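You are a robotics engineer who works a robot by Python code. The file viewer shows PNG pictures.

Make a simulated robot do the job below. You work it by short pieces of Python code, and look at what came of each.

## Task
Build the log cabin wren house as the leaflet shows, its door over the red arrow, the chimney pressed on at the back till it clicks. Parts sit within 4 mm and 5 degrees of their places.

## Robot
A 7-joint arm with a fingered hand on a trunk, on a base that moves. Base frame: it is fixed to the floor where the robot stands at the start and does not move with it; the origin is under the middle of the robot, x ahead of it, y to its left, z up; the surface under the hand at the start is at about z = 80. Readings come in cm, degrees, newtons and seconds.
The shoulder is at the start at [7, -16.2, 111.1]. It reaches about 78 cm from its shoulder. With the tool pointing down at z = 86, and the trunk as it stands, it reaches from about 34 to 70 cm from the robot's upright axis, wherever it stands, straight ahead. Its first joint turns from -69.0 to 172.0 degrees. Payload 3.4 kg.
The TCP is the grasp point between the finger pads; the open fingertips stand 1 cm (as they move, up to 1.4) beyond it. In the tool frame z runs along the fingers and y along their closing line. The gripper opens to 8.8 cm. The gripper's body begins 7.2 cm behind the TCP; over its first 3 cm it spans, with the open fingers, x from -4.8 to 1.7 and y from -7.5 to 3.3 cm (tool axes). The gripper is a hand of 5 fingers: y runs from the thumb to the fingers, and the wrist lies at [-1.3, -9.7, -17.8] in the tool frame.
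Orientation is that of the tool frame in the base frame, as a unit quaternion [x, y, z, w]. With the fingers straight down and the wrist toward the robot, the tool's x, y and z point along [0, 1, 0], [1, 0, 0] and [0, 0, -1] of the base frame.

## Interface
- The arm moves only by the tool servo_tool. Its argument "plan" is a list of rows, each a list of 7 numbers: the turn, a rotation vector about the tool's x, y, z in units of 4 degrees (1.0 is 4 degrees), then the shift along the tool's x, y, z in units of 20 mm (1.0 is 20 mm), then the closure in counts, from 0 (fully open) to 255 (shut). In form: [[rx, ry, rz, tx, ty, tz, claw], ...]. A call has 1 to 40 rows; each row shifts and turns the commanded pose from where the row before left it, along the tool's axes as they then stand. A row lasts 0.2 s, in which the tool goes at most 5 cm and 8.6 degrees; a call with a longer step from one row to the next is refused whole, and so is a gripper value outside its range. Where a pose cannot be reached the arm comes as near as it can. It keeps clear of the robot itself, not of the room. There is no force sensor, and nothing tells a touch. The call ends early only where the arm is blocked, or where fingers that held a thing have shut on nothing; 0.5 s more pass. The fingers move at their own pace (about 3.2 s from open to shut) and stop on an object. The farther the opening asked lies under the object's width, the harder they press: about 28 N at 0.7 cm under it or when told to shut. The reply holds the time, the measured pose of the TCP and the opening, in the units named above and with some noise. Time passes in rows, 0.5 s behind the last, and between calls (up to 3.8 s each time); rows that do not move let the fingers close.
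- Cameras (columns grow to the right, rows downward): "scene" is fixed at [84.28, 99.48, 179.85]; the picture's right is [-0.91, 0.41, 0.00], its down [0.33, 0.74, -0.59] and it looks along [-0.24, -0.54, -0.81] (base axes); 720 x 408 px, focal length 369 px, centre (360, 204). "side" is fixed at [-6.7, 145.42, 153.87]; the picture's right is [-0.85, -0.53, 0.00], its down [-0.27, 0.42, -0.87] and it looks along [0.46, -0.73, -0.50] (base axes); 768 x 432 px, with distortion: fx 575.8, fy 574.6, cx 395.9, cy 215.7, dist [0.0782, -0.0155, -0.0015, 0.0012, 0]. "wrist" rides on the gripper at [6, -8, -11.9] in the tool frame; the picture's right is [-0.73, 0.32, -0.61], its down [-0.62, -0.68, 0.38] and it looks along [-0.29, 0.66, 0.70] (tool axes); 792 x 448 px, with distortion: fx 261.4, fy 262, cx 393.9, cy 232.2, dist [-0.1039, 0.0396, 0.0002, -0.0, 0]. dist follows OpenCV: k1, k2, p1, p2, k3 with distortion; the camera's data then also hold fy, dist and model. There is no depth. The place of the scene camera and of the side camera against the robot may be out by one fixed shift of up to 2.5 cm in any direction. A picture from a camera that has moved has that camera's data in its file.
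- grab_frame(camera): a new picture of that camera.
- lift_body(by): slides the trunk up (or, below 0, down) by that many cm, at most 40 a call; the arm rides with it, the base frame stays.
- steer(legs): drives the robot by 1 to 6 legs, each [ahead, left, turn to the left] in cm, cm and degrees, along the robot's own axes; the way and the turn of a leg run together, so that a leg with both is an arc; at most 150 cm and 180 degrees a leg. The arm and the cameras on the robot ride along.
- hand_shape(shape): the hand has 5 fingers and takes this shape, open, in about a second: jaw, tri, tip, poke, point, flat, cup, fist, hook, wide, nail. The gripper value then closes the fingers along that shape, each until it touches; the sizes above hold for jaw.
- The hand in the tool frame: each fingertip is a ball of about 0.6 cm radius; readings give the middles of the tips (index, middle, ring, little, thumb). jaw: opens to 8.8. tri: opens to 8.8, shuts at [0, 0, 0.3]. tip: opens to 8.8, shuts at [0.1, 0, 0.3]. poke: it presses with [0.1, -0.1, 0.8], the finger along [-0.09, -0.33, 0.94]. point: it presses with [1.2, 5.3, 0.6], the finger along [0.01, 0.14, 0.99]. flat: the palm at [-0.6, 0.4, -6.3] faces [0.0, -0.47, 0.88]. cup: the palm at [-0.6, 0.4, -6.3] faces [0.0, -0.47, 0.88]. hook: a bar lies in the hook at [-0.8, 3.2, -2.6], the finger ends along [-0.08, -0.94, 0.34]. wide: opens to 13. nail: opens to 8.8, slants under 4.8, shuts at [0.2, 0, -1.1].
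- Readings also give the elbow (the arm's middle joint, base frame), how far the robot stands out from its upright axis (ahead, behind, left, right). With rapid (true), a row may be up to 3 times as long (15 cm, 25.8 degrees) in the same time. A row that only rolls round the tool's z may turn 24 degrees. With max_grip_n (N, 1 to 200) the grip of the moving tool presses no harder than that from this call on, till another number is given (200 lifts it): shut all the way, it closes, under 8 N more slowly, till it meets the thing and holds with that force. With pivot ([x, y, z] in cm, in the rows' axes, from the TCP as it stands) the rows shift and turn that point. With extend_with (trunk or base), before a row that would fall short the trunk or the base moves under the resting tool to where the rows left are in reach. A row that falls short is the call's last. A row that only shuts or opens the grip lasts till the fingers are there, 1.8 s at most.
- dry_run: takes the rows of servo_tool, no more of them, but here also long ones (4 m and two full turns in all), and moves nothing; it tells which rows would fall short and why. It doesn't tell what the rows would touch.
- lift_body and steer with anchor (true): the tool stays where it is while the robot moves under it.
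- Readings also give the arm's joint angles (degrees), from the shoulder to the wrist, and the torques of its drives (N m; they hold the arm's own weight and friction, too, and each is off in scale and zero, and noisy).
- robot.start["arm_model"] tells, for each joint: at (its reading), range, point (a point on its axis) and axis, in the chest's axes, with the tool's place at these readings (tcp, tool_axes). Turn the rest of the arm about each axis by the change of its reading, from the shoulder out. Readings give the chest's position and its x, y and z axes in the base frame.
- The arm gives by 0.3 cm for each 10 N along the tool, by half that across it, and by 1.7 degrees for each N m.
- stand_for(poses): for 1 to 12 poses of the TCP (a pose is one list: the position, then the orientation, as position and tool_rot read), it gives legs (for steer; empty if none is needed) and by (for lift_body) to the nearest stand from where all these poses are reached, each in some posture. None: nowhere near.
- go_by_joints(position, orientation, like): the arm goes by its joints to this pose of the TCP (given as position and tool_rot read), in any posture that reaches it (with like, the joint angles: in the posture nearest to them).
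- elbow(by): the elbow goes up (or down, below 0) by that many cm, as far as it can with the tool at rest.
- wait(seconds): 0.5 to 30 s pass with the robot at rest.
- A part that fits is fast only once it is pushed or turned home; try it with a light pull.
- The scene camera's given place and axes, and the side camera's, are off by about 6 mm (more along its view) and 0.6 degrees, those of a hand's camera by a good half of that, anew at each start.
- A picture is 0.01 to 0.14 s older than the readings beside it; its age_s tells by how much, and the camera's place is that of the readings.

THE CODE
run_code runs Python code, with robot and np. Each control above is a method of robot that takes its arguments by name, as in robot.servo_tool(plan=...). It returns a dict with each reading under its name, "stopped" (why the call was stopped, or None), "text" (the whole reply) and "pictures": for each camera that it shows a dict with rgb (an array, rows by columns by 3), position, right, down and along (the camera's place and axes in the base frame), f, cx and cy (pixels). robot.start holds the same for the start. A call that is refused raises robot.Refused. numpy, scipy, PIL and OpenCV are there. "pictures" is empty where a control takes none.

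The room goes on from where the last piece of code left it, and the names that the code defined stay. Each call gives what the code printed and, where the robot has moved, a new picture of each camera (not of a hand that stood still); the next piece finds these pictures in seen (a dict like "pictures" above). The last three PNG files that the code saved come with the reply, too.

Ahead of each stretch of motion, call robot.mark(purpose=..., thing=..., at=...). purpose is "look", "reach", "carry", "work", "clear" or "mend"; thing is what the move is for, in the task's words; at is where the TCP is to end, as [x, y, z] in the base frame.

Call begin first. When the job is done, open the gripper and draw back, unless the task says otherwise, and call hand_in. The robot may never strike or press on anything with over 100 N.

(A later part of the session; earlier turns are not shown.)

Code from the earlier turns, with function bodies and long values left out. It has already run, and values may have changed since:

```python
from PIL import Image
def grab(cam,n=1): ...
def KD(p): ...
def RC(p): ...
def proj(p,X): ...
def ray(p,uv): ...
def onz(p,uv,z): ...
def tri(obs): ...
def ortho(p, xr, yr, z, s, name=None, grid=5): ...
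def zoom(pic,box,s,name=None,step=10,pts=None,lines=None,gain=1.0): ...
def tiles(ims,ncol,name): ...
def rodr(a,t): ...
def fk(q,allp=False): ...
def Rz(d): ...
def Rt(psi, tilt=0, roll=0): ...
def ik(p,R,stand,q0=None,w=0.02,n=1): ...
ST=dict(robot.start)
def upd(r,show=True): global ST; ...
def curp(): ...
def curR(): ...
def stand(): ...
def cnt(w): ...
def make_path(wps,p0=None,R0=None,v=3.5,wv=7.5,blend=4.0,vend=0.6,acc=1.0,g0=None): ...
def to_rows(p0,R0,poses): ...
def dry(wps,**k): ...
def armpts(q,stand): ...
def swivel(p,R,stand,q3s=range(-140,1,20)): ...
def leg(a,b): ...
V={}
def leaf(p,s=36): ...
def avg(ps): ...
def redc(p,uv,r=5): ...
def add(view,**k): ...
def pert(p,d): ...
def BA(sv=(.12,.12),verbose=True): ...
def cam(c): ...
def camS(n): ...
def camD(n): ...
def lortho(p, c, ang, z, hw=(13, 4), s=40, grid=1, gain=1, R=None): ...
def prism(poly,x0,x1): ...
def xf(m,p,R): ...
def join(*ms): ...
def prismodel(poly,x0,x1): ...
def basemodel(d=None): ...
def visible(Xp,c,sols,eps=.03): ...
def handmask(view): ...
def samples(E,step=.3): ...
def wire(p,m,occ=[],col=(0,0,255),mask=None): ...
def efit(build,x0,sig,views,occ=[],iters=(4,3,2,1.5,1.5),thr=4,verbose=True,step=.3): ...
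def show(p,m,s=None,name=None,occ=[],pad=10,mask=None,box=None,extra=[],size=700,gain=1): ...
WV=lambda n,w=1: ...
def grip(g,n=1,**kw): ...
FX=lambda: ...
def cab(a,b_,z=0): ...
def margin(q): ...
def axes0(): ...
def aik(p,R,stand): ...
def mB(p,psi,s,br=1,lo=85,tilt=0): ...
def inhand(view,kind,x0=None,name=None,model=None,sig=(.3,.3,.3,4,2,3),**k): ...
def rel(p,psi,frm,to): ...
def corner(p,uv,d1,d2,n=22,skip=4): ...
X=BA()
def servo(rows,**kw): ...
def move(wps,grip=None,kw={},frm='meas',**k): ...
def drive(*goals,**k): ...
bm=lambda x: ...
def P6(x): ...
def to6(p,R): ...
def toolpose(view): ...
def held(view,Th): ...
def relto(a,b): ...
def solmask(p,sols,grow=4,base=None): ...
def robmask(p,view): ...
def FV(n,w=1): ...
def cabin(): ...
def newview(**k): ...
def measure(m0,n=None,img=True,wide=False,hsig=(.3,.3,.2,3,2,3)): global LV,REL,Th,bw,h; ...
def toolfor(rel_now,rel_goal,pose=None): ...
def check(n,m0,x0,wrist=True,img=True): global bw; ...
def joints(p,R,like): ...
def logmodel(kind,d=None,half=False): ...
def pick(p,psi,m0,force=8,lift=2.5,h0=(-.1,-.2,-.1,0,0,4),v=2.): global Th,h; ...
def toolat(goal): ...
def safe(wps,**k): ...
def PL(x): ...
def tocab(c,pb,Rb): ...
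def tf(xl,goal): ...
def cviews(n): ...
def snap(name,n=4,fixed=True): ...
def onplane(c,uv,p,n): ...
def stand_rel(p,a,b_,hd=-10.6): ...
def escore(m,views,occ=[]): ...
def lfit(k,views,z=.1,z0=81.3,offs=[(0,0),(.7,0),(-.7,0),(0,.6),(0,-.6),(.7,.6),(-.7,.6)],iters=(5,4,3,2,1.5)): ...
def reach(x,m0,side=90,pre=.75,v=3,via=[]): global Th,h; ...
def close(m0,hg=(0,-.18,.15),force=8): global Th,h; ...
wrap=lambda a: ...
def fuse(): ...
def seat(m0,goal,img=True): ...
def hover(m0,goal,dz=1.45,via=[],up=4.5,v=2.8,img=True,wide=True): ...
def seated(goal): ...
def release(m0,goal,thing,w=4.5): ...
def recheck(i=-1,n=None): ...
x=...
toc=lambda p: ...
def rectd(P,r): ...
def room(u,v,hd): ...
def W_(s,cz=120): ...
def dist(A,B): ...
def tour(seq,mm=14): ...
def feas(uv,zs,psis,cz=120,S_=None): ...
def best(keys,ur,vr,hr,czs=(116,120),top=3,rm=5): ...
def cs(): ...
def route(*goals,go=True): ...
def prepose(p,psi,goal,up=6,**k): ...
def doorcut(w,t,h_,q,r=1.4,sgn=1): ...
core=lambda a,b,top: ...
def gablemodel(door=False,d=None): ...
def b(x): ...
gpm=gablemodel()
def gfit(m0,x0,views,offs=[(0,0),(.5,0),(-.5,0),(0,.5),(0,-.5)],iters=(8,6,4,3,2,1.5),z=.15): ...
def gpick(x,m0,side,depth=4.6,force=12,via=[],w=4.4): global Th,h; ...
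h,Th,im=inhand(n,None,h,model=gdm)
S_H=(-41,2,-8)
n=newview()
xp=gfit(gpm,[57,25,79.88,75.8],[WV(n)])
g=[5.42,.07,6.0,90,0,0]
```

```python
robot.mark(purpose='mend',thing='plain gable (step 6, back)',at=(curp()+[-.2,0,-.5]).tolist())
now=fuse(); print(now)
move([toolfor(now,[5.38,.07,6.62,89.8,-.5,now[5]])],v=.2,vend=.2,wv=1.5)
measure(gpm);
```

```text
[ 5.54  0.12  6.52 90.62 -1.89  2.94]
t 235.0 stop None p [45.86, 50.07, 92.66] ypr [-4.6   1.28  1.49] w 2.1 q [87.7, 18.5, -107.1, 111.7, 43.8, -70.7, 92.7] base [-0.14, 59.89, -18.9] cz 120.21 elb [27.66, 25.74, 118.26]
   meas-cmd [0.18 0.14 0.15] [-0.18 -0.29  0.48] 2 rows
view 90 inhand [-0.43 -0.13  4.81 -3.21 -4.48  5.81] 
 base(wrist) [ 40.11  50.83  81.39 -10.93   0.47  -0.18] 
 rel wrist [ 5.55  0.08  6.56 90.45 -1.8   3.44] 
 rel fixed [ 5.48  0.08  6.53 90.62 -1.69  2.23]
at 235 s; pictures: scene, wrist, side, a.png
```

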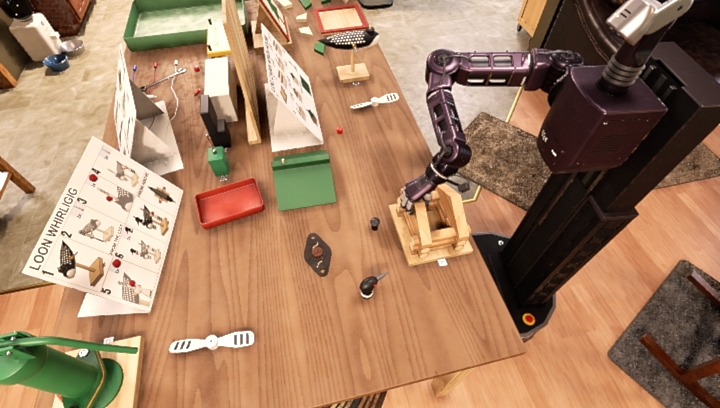

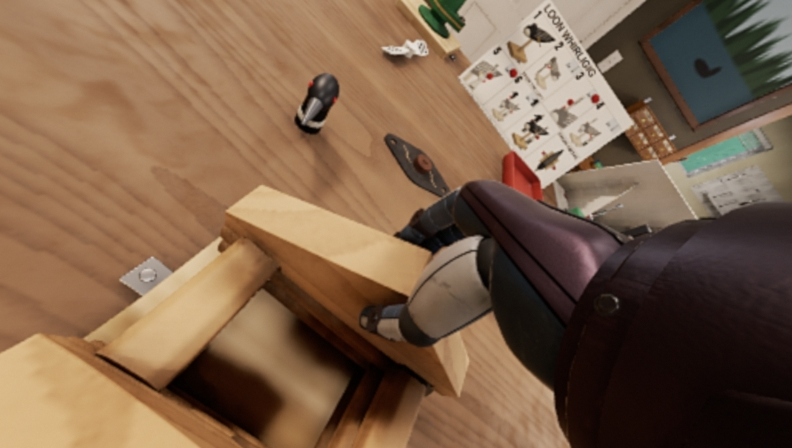

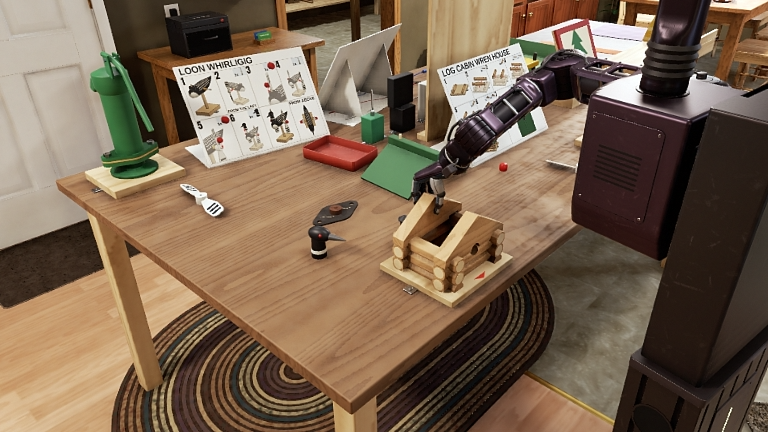

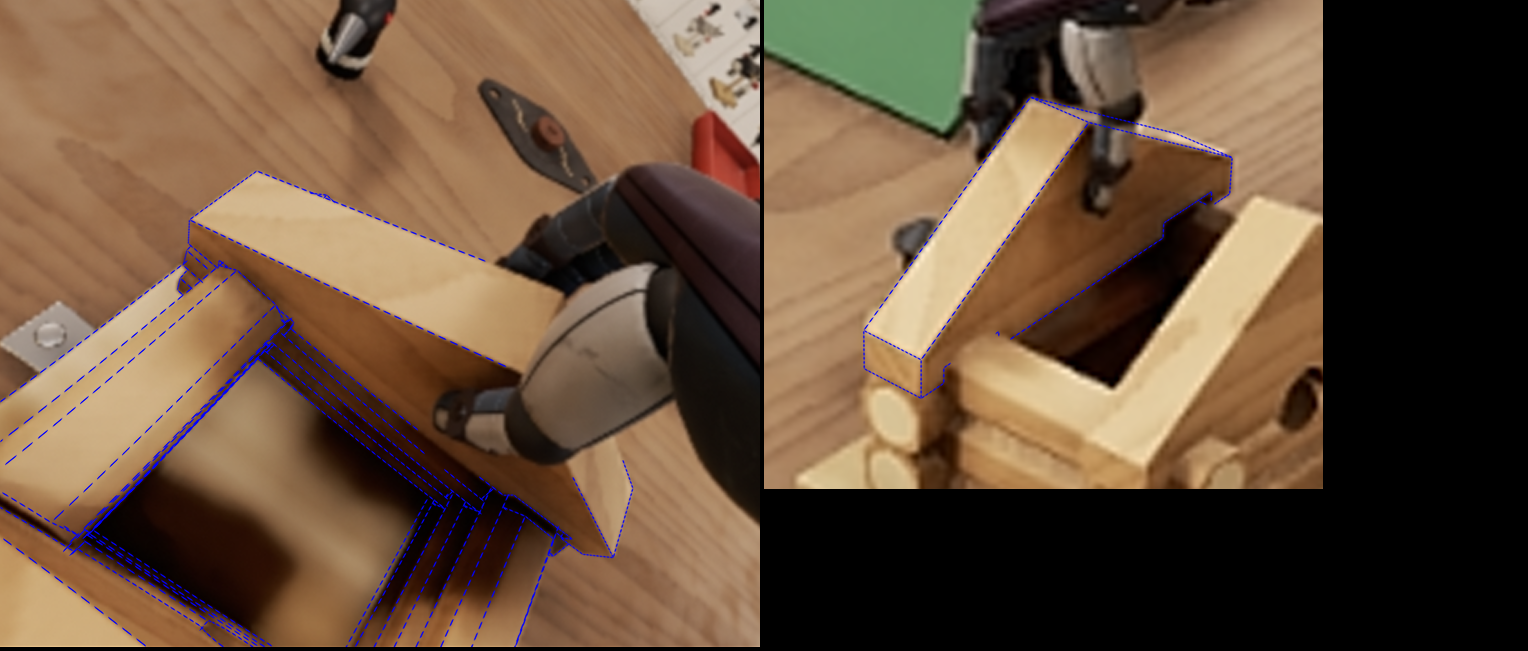

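```python
now=fuse(); now[4]=-1
move([toolfor(now,[5.5,.07,7.0,90.2,-.5,2]),toolfor(now,[5.42,.07,7.15,89.9,0,0])],v=.35,vend=.3,wv=1.5,blend=.1)
measure(gpm,img=False); recheck(7,LV); recheck(6,LV);
```

```text
t 235.8 stop None p [45.77, 49.7, 93.17] ypr [-5.34  2.4   4.51] w 2.05 q [87.4, 20.9, -105.8, 112.4, 45.0, -68.7, 92.6] base [-0.14, 59.89, -18.9] cz 120.11 elb [26.93, 24.27, 118.17]
   meas-cmd [0.16 0.04 0.06] [-0.28  0.17  0.25] 3 rows
view 91 inhand [-0.39 -0.19  4.88 -2.33 -3.88  5.6 ] 
 base(wrist) [ 40.19  50.87  81.38 -11.21   0.44  -0.07] 
 rel wrist [ 5.35 -0.05  6.82 90.08  0.21 -0.1 ] 
 rel fixed [ 5.34 -0.15  6.83 90.17  0.23 -1.52]
part 7 [-0.17 -6.9   6.11  0.02 -0.51 -0.43]
part 6 [-0.08  7.04  6.04 -0.45  0.4   0.26]
at 236 s; pictures: scene, wrist, side
```

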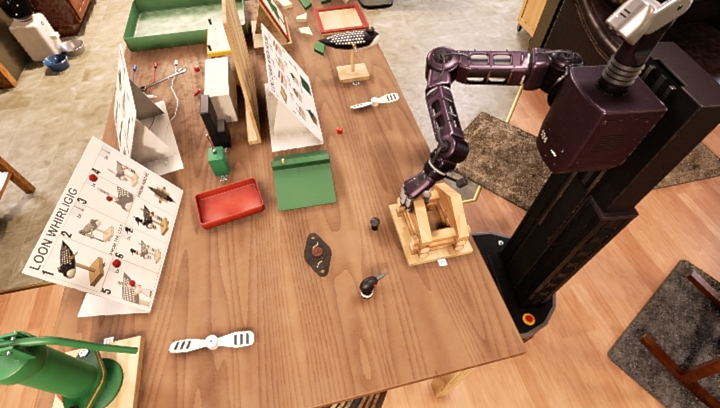

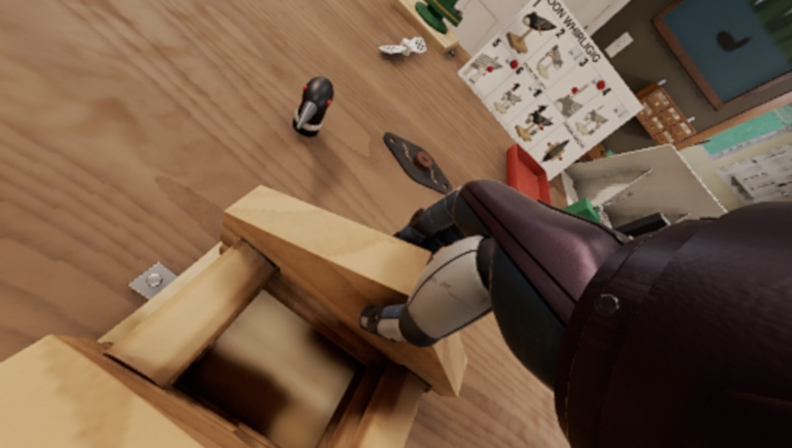

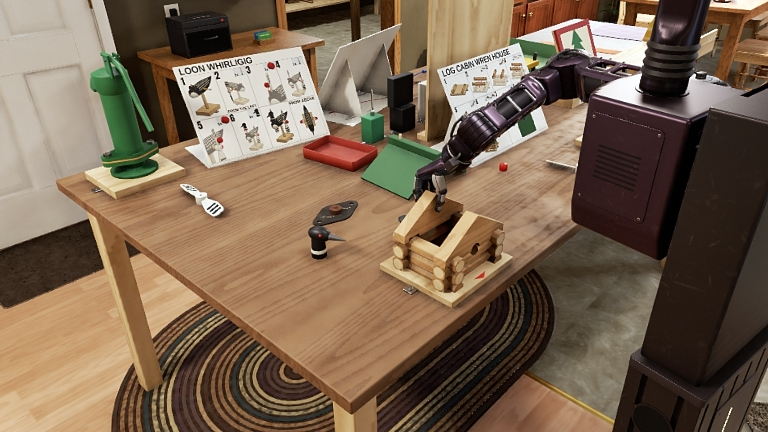

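```python
now=fuse(); now[5]=-.6; g=[5.37,.05,6.0,90,0,0]
robot.mark(purpose='carry',thing='plain gable (step 6, back)',at=toolfor(now,g)[0].tolist())
move([toolfor(now,[5.37,.05,6.7,90,0,0]),toolfor(now,g)],v=.3,vend=.25,wv=1.5,blend=.05)
measure(gpm);
```

```text
t 236.9 stop None p [45.83, 49.89, 92.36] ypr [-5.43  2.47  4.1 ] w 2.05 q [86.5, 20.1, -106.1, 111.2, 44.4, -68.6, 92.5] base [-0.14, 59.89, -18.9] cz 120.12 elb [27.14, 24.77, 117.6]
   meas-cmd [0.15 0.04 0.07] [-0.1   0.15  0.29] 4 rows
view 92 inhand [-0.46 -0.19  4.86 -2.36 -4.61  5.72] 
 base(wrist) [ 40.21  50.73  81.37 -11.18   0.45  -0.08] 
 rel wrist [ 5.44  0.08  6.1  90.02  0.31  1.07] 
 rel fixed [ 5.32  0.03  6.11 89.99  1.26 -0.53]
at 237 s; pictures: scene, wrist, side, a.png
```

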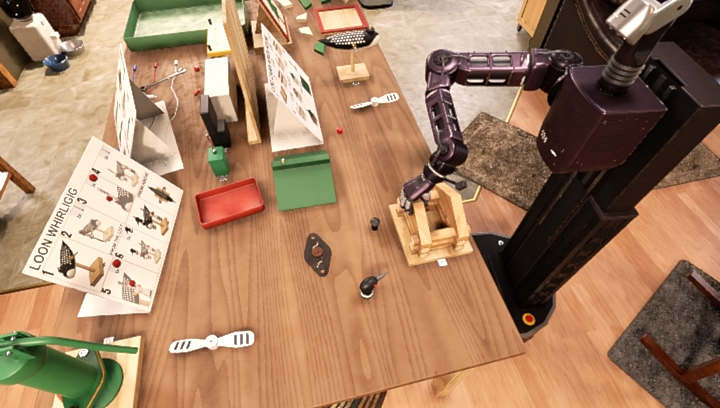

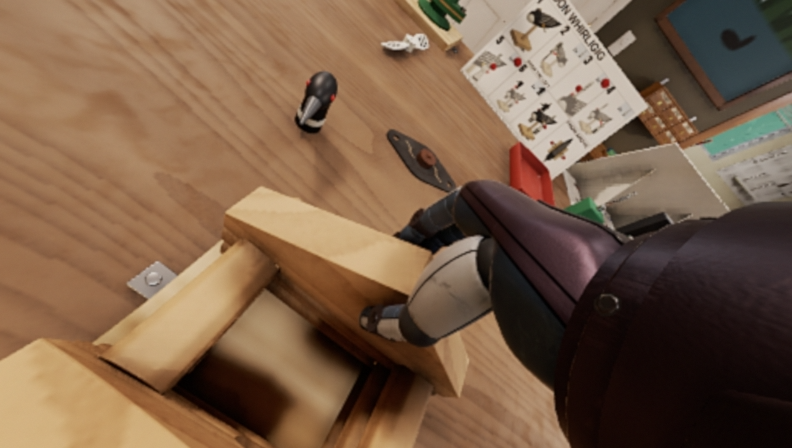

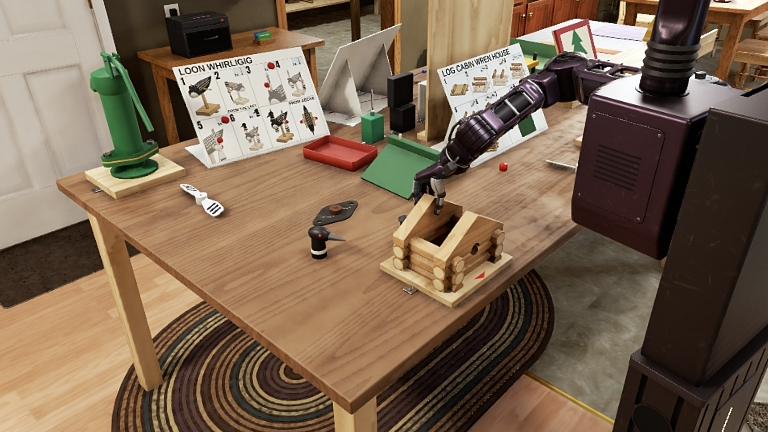

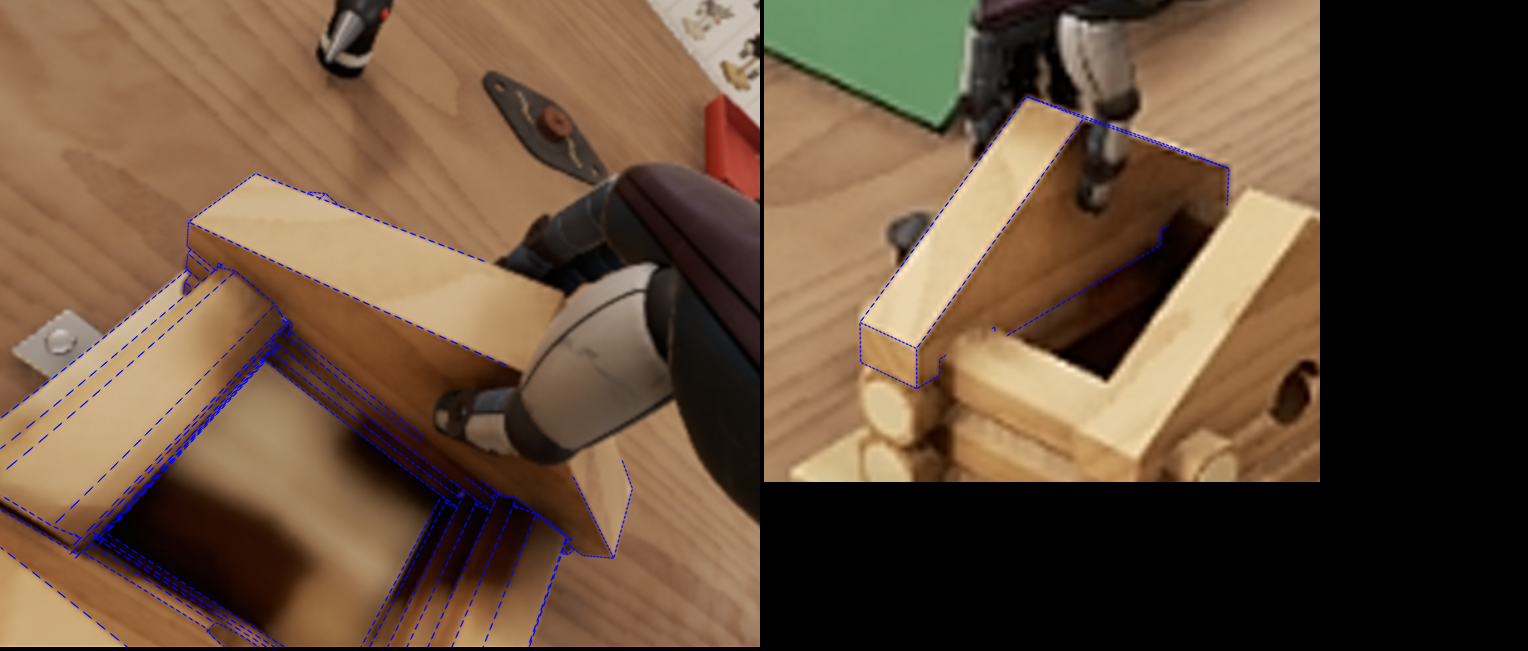

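```python
release(gpm,g,'plain gable (step 6, back)')
RF=dict(L=18.8,hw=12.15,dz=9.15,rw=2.2,rh=2.2,px=5.5,pr=.4,ph=1.4,th=.6)
def roofmodel(d=None):
    # origin: middle of the ridge's top; x along the ridge toward the peg
    d=d or RF; l,w,dz,r,rh,t=d['L']/2,d['hw'],d['dz'],d['rw']/2,d['rh'],d['th']; a=np.arctan2(dz-rh,w-r)
    ms=[prismodel([(-r,-rh),(-r,0),(r,0),(r,-rh)],-l,l)]; ms[0]=(np.array([e for e in ms[0][0] if not(e[0][2]==e[1][2]==-rh and e[0][0]==e[1][0])]),ms[0][1])
    for s in(-1,1):
        P=[(s*r,-rh),(s*w,-dz),(s*(w-t*np.sin(a)),-dz-t*np.cos(a)),(0,-rh+r*np.tan(a)-t/np.cos(a))]; E=[]
        for i in range(3):
            for x in(-l,l): E.append([(x,*P[i]),(x,*P[i+1])])
        for i in(1,2): E.append([(-l,*P[i]),(l,*P[i])])
        ms.append((np.array(E,float),[prism(P,-l,l)]))
    return join(*ms)
rk=['L','hw','dz','rw','rh']
def b(x):
    d=dict(RF); d.update(zip(rk,x[:5])); return xf(roofmodel(d),x[5:8],Rz(x[8]))
x=efit(b,[RF[k] for k in rk]+[69.3,15.3,89.7,-12.8],[.2,.2,.2,.1,.3,.3,.3,.2,1],[WV('0'),WV('1')]+FX(),iters=(4,3,2,1.5))
RF.update(zip(rk,x[:5])); rm=roofmodel(); print('peg',Rz(-x[8])@(X['peg']-x[5:8]))
n=newview(); xr=efit(lambda x:xf(rm,x[:3],Rz(x[3])),x[5:],[.5,.5,.1,2],FV(n),iters=(3,2,1.5))
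tiles([show(cam('0'),b(x),size=700),zoom(V['85']['W'],(280,100,560,440),1.6,step=0,gain=1.5),zoom(V['67']['W'],(250,0,420,90),3,step=0,gain=1.8),zoom(V[n]['D'],(400,140,480,200),7,step=0,gain=2.2)],2,'a.png')
```

```text
t 238.2 stop None p [45.79, 49.9, 92.23] ypr [-5.19  2.61  3.94] w 4.5 q [86.4, 20.1, -106.1, 111.2, 44.3, -68.7, 92.5] base [-0.14, 59.89, -18.9] cz 120.11 elb [27.0, 24.68, 117.72]
[[0.46, 2.91, 0.38], [-0.82, 2.91, 0.36], [-2.3, 2.97, -0.02], [-3.63, 3.03, -1.11], [0.02, -3.01, 0.34]]
fit [ 18.8   12.24   9.15   2.17   2.17  69.3   15.32  89.84 -12.63] sd [0.03 0.02 0.03 0.02 0.04 0.02 0.01 0.02 0.05] [(340, 0.26), (304, 0.25), (349, 0.25), (344, 0.25)]
peg [ 5.45 -0.04  1.36]
fit [ 69.33  15.27  89.83 -12.69] sd [0.05 0.07 0.05 0.32] [(353, 0.25), (183, 0.25)]
at 238 s; pictures: scene, wrist, side, a.png
```

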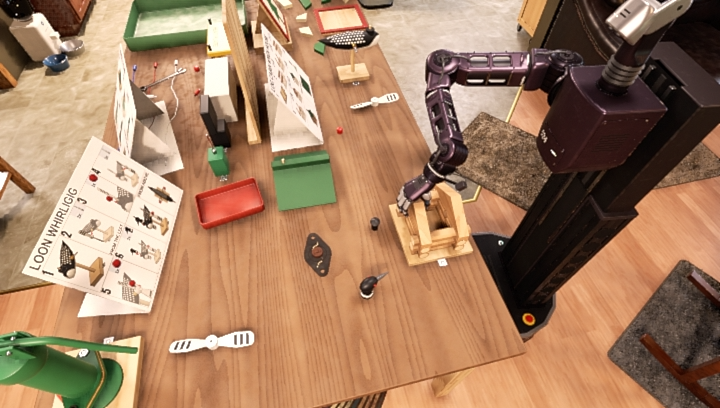

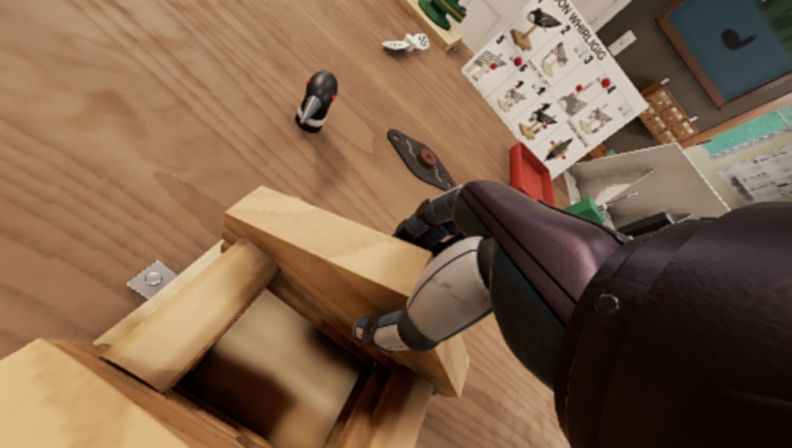

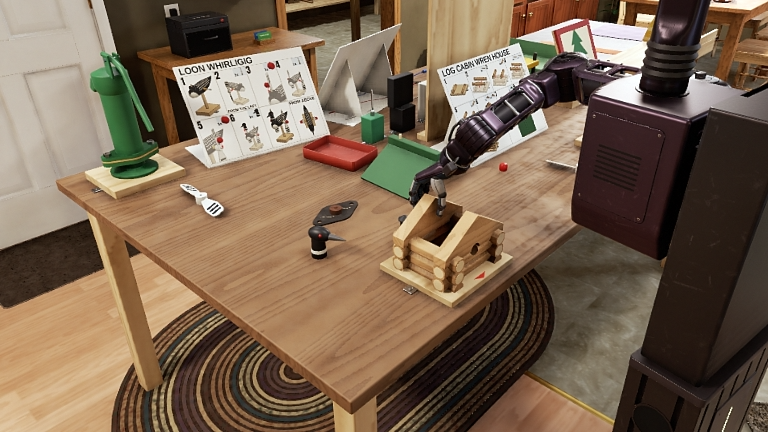

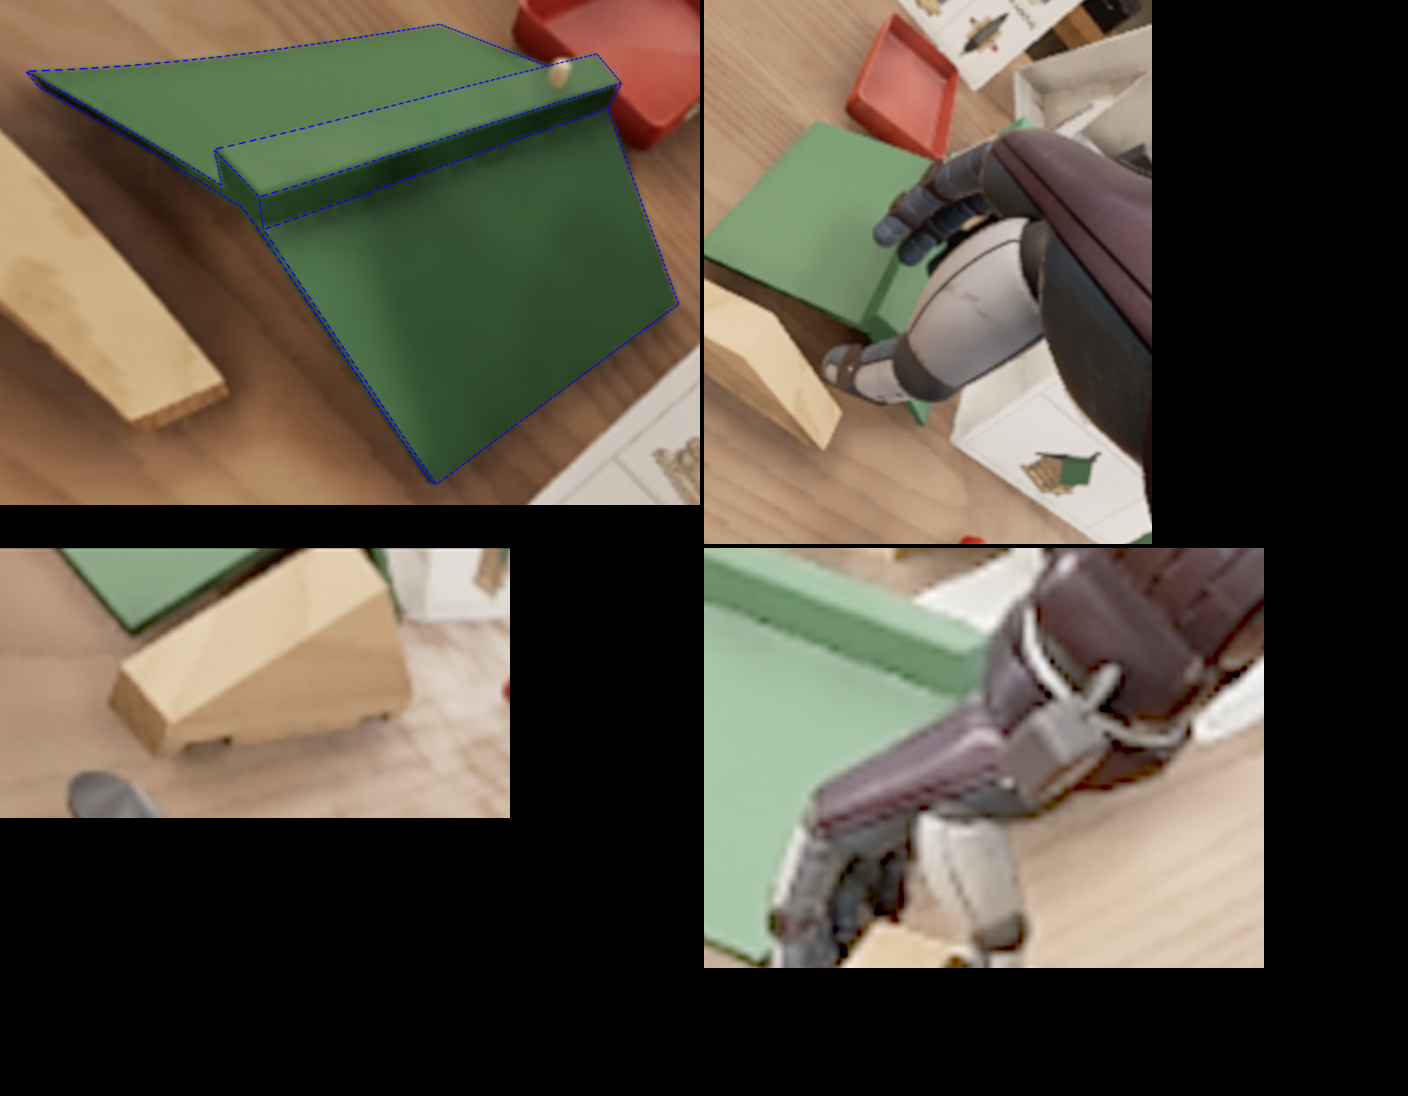

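```python
TLn=tri([(camS(n),(269,90.5)),(camD(n),(436.5,69))]); print(TLn,toc(TLn[0]))
for S_,cz in[((-24,-36,30),120),((-24,-36,30),126),((-24,-30,20),120),((-24,-30,20),126),((-26,-42,35),120)]:
    print(S_,cz,round(room(*S_),1),[round(mB(cab(u,v,z),psi-10.6,W_(S_,cz))) for u,v,z,psi in[(35.2,-29,7.3,93),(35.2,-29,21,93),(24,-3,22,95),(0,0,20,95),(0,0,15,95)]],[[round(mB(cab(u,v,z),psi-10.6,W_(S_,cz))) for u,v,z in[(16.4,-4,1),(16.4,-4,24),(5.5,0,24),(5.5,0,18)]] for psi in(70,95,120)])
im=leaf(cam('1'),30); Image.fromarray(im[620:,750:1200]).save('a.png')
```

```text
(array([ 71.74,  -1.07, 106.35]), [0.09, 0.09]) [ 40.57 -44.83  24.98]
(-24, -36, 30) 120 8.0 [36, 27, 37, 28, 28] [[39, 35, 27, 26], [41, 38, 33, 33], [29, 32, 32, 33]]
(-24, -36, 30) 126 8.0 [29, 31, 38, 28, 28] [[38, 36, 26, 26], [33, 40, 33, 33], [16, 35, 33, 32]]
(-24, -30, 20) 120 10.8 [31, 24, 37, 26, 26] [[38, 36, 26, 25], [39, 40, 31, 31], [34, 30, 30, 30]]
(-24, -30, 20) 126 10.8 [22, 27, 37, 26, 26] [[36, 37, 25, 25], [36, 41, 31, 31], [21, 34, 30, 30]]
(-26, -42, 35) 120 8.7 [29, 27, 18, 27, 27] [[37, 34, 26, 26], [27, 38, 31, 31], [9, 26, 29, 29]]
Traceback (most recent call last):
  File "code90", line 5, in <module>
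    im=leaf(cam('1'),30); Image.fromarray(im[620:,750:1200]).save('a.png')
  File "code11", line 8, in leaf
    a,b=np.meshgrid(np.arange(-.5,Wd+.5,1/s),np.arange(H+.5,-.5,-1/s))
                                  ~~^~~
TypeError: unsupported operand type(s) for +: 'function' and 'float'
at 238 s; pictures: none, as the robot has not moved
```

```python
Wd=42.
tiles([leaf(cam('1'),30)[620:,750:1200],leaf(cam('5'),30)[620:,750:1200]],2,'b.png')
S_R=(-24,-33,25)
robot.mark(purpose='reach',thing='roof (step 7)',at=[69.5,15.8,88.6])
prepose([69.5,16.3,101],82.5,S_R,up=7.5,v=2.8)
route(S_R)
recheck(); recheck(8)
n=newview(); xr=gfit(rm,[69.5,15.7,89.82,-12.65],[WV(n)])
show(cam(n),xf(rm,xr[:3],Rz(xr[3])),name='a.png',mask=handmask(n),size=600);
```

```text
t 241.9 stop None p [45.54, 22.36, 100.82] ypr [49.04 -0.36  0.01] w 4.52 q [91.4, 52.9, -96.0, 79.4, 119.6, -58.8, -50.4] base [-0.14, 59.89, -18.9] cz 120.47 elb [13.73, 13.79, 120.74]
   meas-cmd [ 0.1   0.17 -0.12] [0.04 0.09 0.38] 16 rows
clearance [np.float64(9.4)] hand [[23.0, -29.0, 19.0], [35.0, -28.0, 19.0]]
legs [[12.2, -37.5, 33.3]]
t 244.9 stop None p [69.26, 17.33, 100.73] ypr [82.43 -0.24 -0.1 ] w 4.52 q [91.4, 52.9, -96.0, 79.3, 119.6, -58.8, -50.4] base [10.59, 23.34, 14.7] cz 120.48 elb [47.29, -7.38, 120.72]
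stand [-24.  -32.1  25.3]
part 9 [ 5.31  0.03  6.08 89.78  0.42 -0.71]
part 8 [-5.61  0.11  6.08 89.71 -0.56 -0.46]
fit [ 69.51  15.62  89.94 -12.8 ] scores [28.5, 28.5, 28.5, 28.5, 18.3]
at 245 s; pictures: scene, wrist, side, b.png, a.png
```

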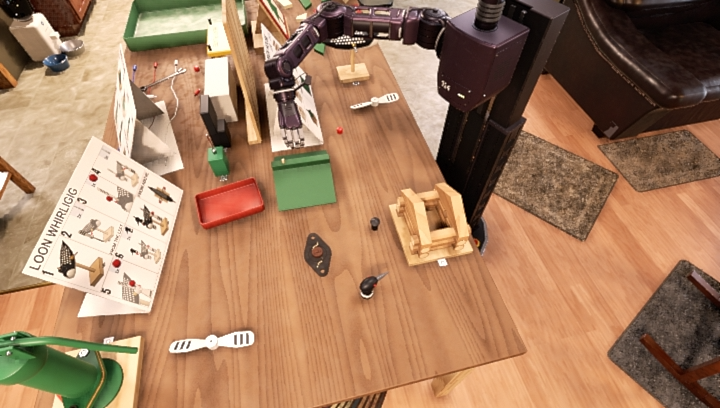

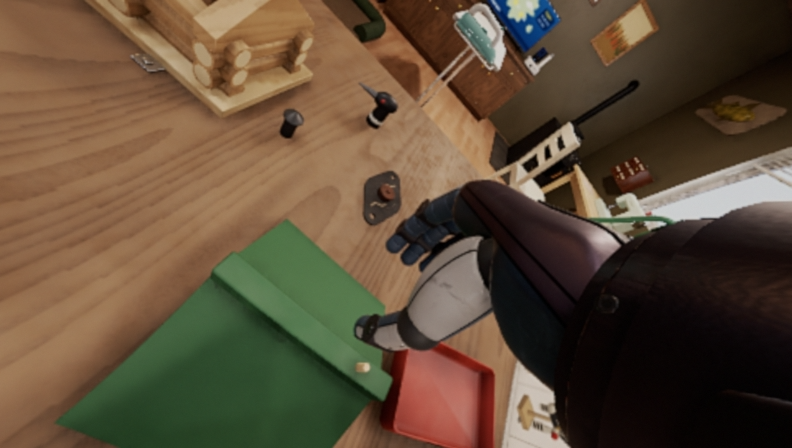

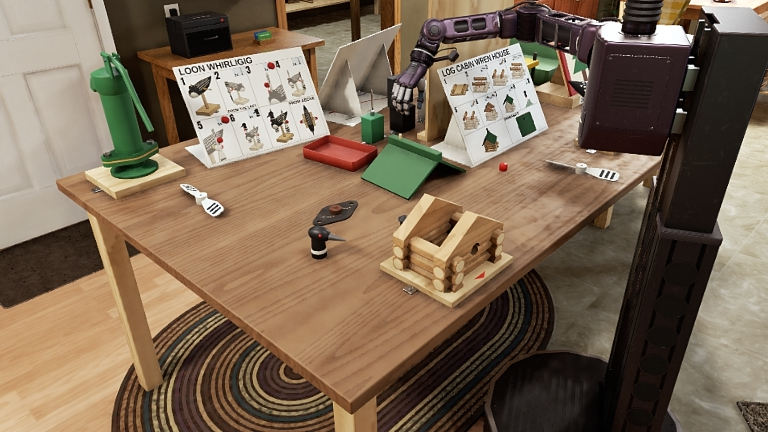

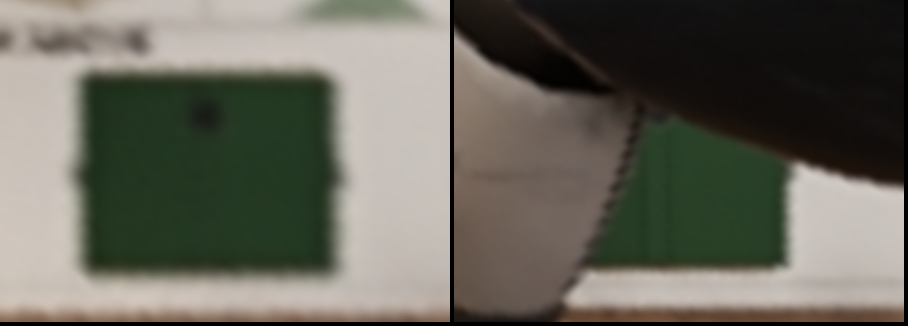

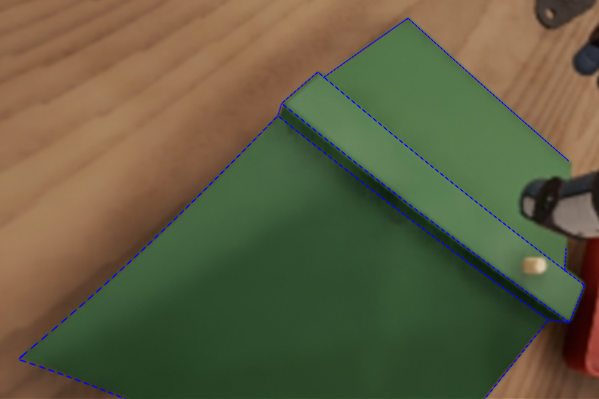

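```python
def close(m0,hg=(0,-.18,.15),force=8,w=(4.1,3.7),yaw=4.8):
    global h,Th
    d=h[:3]-hg; assert np.abs(d).max()<1.4
    rz=float(np.clip(h[5]-yaw,-4,4))
    servo([[0,0,rz/8,*[float(a) for a in d/4],cnt(w[0])],[0,0,rz/8,*[float(a) for a in d/4],cnt(w[1])],[0,0,0,0,0,0,cnt(w[1])],[0,0,0,0,0,0,255.]],max_grip_n=force); print(ST['fingertips'])
    n=newview(fixed=False); h,Th,im=inhand(n,None,[*hg,0,0,5],model=m0,name='a.png',sig=(.3,.3,.3,2,1,3))
R=Rt(xr[3]+90+4); p=np.array([xr[0],xr[1],xr[2]-1.2])+R@[.3,.1,0]
safe([(p+[0,0,5],R),(p+[0,0,.7],R)],grip=cnt(3.7),v=2,wv=8,blend=2)
n=newview(); h,Th,im=inhand(n,None,[-.3,-.1,-.5,0,0,4],model=rm,sig=(.4,.4,.4,1,1,2),iters=(10,8,6,4,3,2,1.5))
tiles([im,zoom(V[n]['D'],(385,45,480,165),5,step=0),zoom(V[n]['S'],(250,60,340,180),5,step=0)],3,'b.png')
assert abs(h[1]+.1)<.45 and abs(h[2]+.5)<.4
close(rm,hg=(-.3,-.15,-1.2),force=16,w=(3.4,3.0),yaw=4)
```

```text
t 246.8 stop None p [68.95, 15.8, 89.65] ypr [81.51 -0.43  0.38] w 3.75 q [77.2, 51.5, -96.0, 73.2, 120.8, -49.2, -61.3] base [10.59, 23.33, 14.7] cz 120.52 elb [47.26, -6.82, 115.42]
   meas-cmd [-0.28  0.04  0.21] [0.48 0.31 0.31] 8 rows
fit [-0.49 -0.07 -0.27  0.36 -0.08  4.15] sd [0.01 0.01 0.01 0.07 0.09 0.06] [(228, 0.23)]
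t 248.9 stop None p [69.27, 15.82, 88.78] ypr [81.05 -0.35 -0.09] w 1.93 q [76.2, 51.0, -95.9, 72.4, 120.5, -48.2, -61.7] base [10.58, 23.33, 14.7] cz 120.52 elb [47.19, -6.49, 115.2]
   meas-cmd [-0.16  0.01  0.27] [ 0.33 -0.14  0.  ] 4 rows
[[0.51, 1.57, 0.35], [-1.05, 1.42, 0.28], [-2.35, 1.38, 0.02], [-3.63, 1.42, -1.01], [0.11, -1.62, 0.27]]
fit [-0.31 -0.02 -1.06  0.28  0.33  4.41] sd [0.01 0.01 0.01 0.07 0.09 0.06] [(217, 0.26)]
at 249 s; pictures: scene, wrist, side, a.png
```

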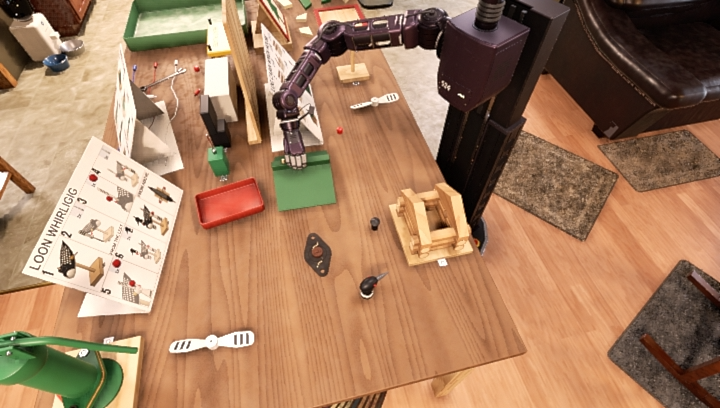

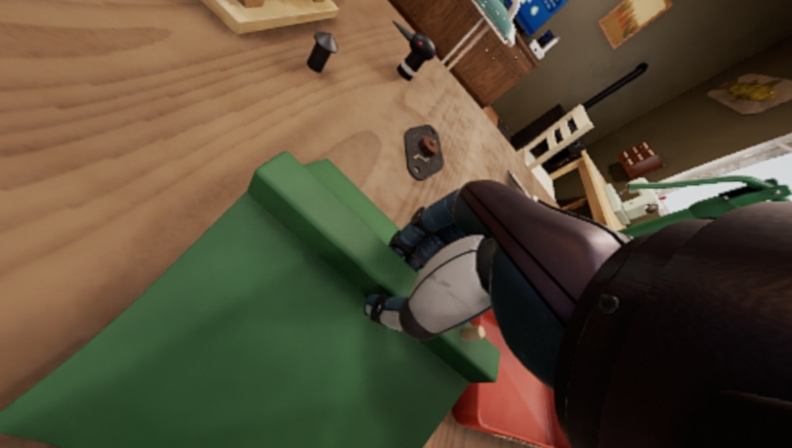

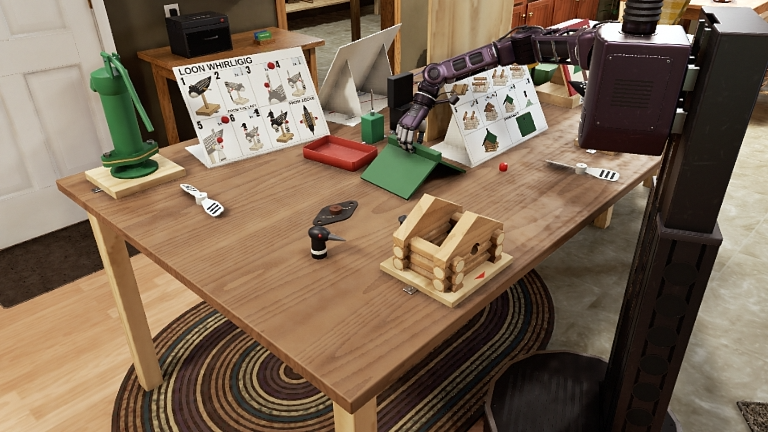

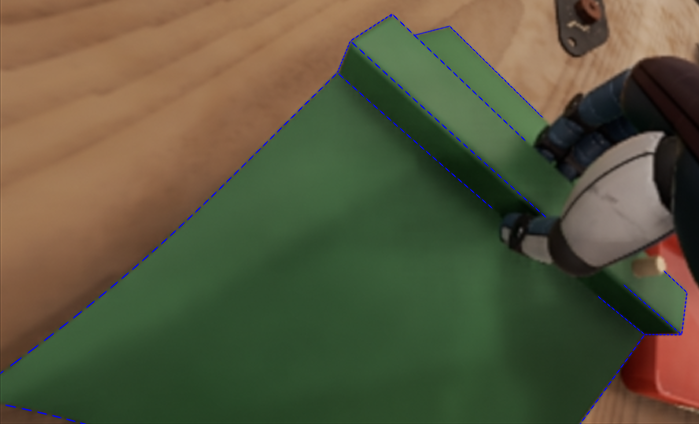

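```python
bw=np.array([40.33,51.15,81.38,-10.6,0,0]); g=[-.08,.06,16.3,180,0,0]
robot.mark(purpose='carry',thing='roof (step 7)',at=toolat(g)[0].tolist())
h0=h.copy()
move([(curp()+[0,.6,4],None)],v=1.2,acc=.4,vend=.3)
n=newview(fixed=False); h,Th,im=inhand(n,None,h,model=rm); print(ST['fingertips'])
assert abs(h[2]-h0[2])<.2 and abs(h[4])<4 and abs(h[3])<4
pe,Re=toolat([-.08,.06,20.3,180,0,0])
safe([toolat([33,-23,21.5,179,0,0]),toolat([22,-3,23,180,0,0]),(pe+[0,0,2.5],Re),(pe,Re)],v=2.5,acc=.45,blend=4)
measure(rm,wide=True); print(ST['fingertips'])
```

```text
t 250.6 stop None p [69.21, 16.55, 92.59] ypr [81.05 -0.23  0.02] w 1.91 q [80.6, 52.1, -95.3, 75.9, 118.5, -51.2, -56.3] base [10.58, 23.33, 14.7] cz 120.52 elb [47.33, -6.9, 116.73]
   meas-cmd [-0.23  0.12  0.08] [ 0.23 -0.02  0.  ] 7 rows
fit [-0.29 -0.01 -1.03  0.32 -0.04  7.01] sd [0.01 0.01 0.01 0.07 0.08 0.05] [(225, 0.24)]
[[0.51, 1.57, 0.35], [-1.05, 1.42, 0.28], [-2.34, 1.33, 0.03], [-3.64, 1.19, -1.03], [0.11, -1.62, 0.27]]
t 256.7 stop None p [40.12, 51.06, 100.53] ypr [86.56 -0.23  0.12] w 1.91 q [106.0, 1.9, -109.5, 110.8, 68.0, -38.6, 52.3] base [10.58, 23.33, 14.7] cz 120.53 elb [49.75, 18.68, 128.19]
   meas-cmd [-0.09 -0.11  0.09] [0.14 0.09 0.16] 29 rows
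view 100 inhand [-0.31 -0.06 -1.03 -0.48 -0.35  5.88] 
 base(wrist) [ 40.33  51.15  81.38 -10.6    0.     0.  ] 
 rel wrist [   0.15    0.02   20.23 -178.67   -0.74    0.05] 
 rel fixed [   0.19    0.17   20.01 -178.89   -0.86    0.35]
[[0.51, 1.57, 0.35], [-0.95, 1.43, 0.28], [-2.34, 1.33, 0.03], [-3.51, 1.17, -1.16], [-0.03, -1.62, 0.15]]
at 257 s; pictures: scene, wrist, side, a.png
```

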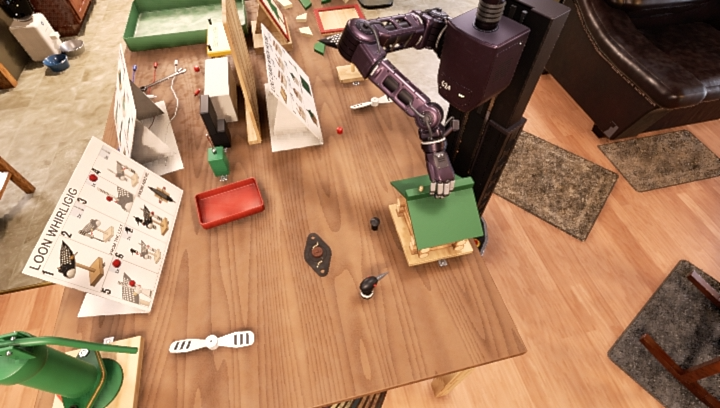

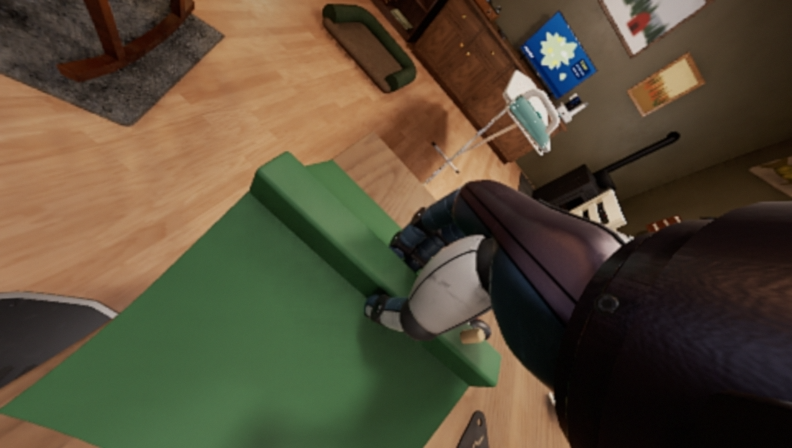

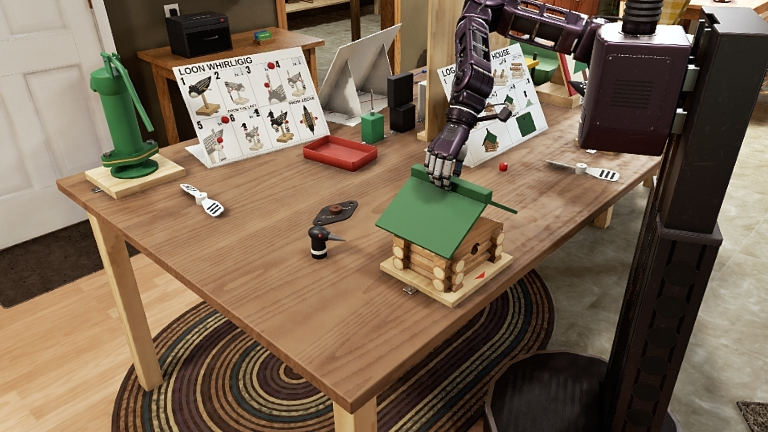

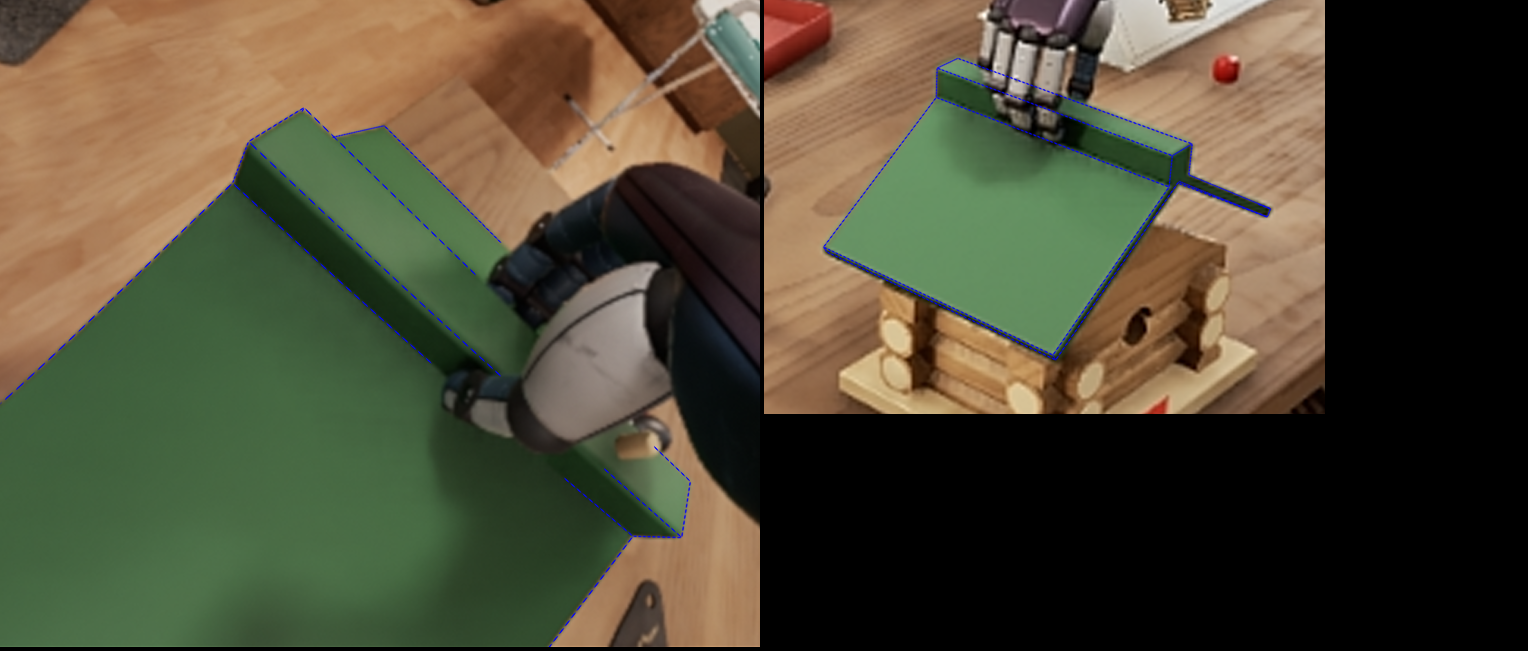

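```python
def fusef():
    rw,rf=REL; now=rf.copy(); now[3:]=(rw[3:]+rf[3:])/2; return now
now=fusef(); move([toolfor(now,[-.08,.06,18.5,180,0,0]),toolfor(now,[-.08,.06,17.4,180,0,0])],v=.9,acc=.4)
measure(rm,img=False); print(ST['joint torques'])
now=fusef(); assert np.abs(now[:2]-[-.08,.06]).max()<.3 and abs(now[2]-17.4)<.3
move([toolfor(now,[-.07,.06,16.3,180,0,0])],v=.35,vend=.3)
measure(rm); print(ST['joint torques'])
```

```text
t 258.0 stop None p [39.71, 51.2, 97.92] ypr [85.42  0.71  0.43] w 1.86 q [102.2, 0.5, -110.9, 110.1, 62.9, -40.0, 55.8] base [10.58, 23.33, 14.7] cz 120.53 elb [50.05, 19.76, 126.48]
   meas-cmd [-0.21  0.09  0.08] [-0.02  0.13  0.23] 4 rows
view 101 inhand [-0.32 -0.07 -1.03 -0.38  0.14  5.52] 
 base(wrist) [ 40.33  51.15  81.38 -10.6    0.     0.  ] 
 rel wrist [  -0.13    0.03   17.58 -179.58    0.31   -0.54] 
 rel fixed [  -0.16    0.21   17.39 -179.94    0.1    -0.36]
[12.34, 1.28, 5.06, -1.13, -0.32, 0.52, 0.12]
t 259.2 stop None p [39.77, 51.09, 97.06] ypr [84.84  0.22 -0.12] w 1.86 q [100.5, 0.8, -111.4, 110.7, 59.1, -41.0, 57.9] base [10.59, 23.33, 14.7] cz 120.54 elb [50.59, 19.42, 125.23]
   meas-cmd [-0.22  0.14  0.31] [ 0.3   0.02 -0.1 ] 4 rows
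view 102 inhand [-0.32 -0.05 -1.06 -0.1   0.4   5.94] 
 base(wrist) [ 40.33  51.15  81.38 -10.6    0.     0.  ] 
 rel wrist [ -0.16  -0.1   16.78 179.59   0.05  -0.25] 
 rel fixed [ -0.07   0.01  16.55 179.44  -0.09  -0.  ]
[9.81, 0.48, 3.62, -0.22, -0.22, 0.2, 0.18]
at 259 s; pictures: scene, wrist, side, a.png
```

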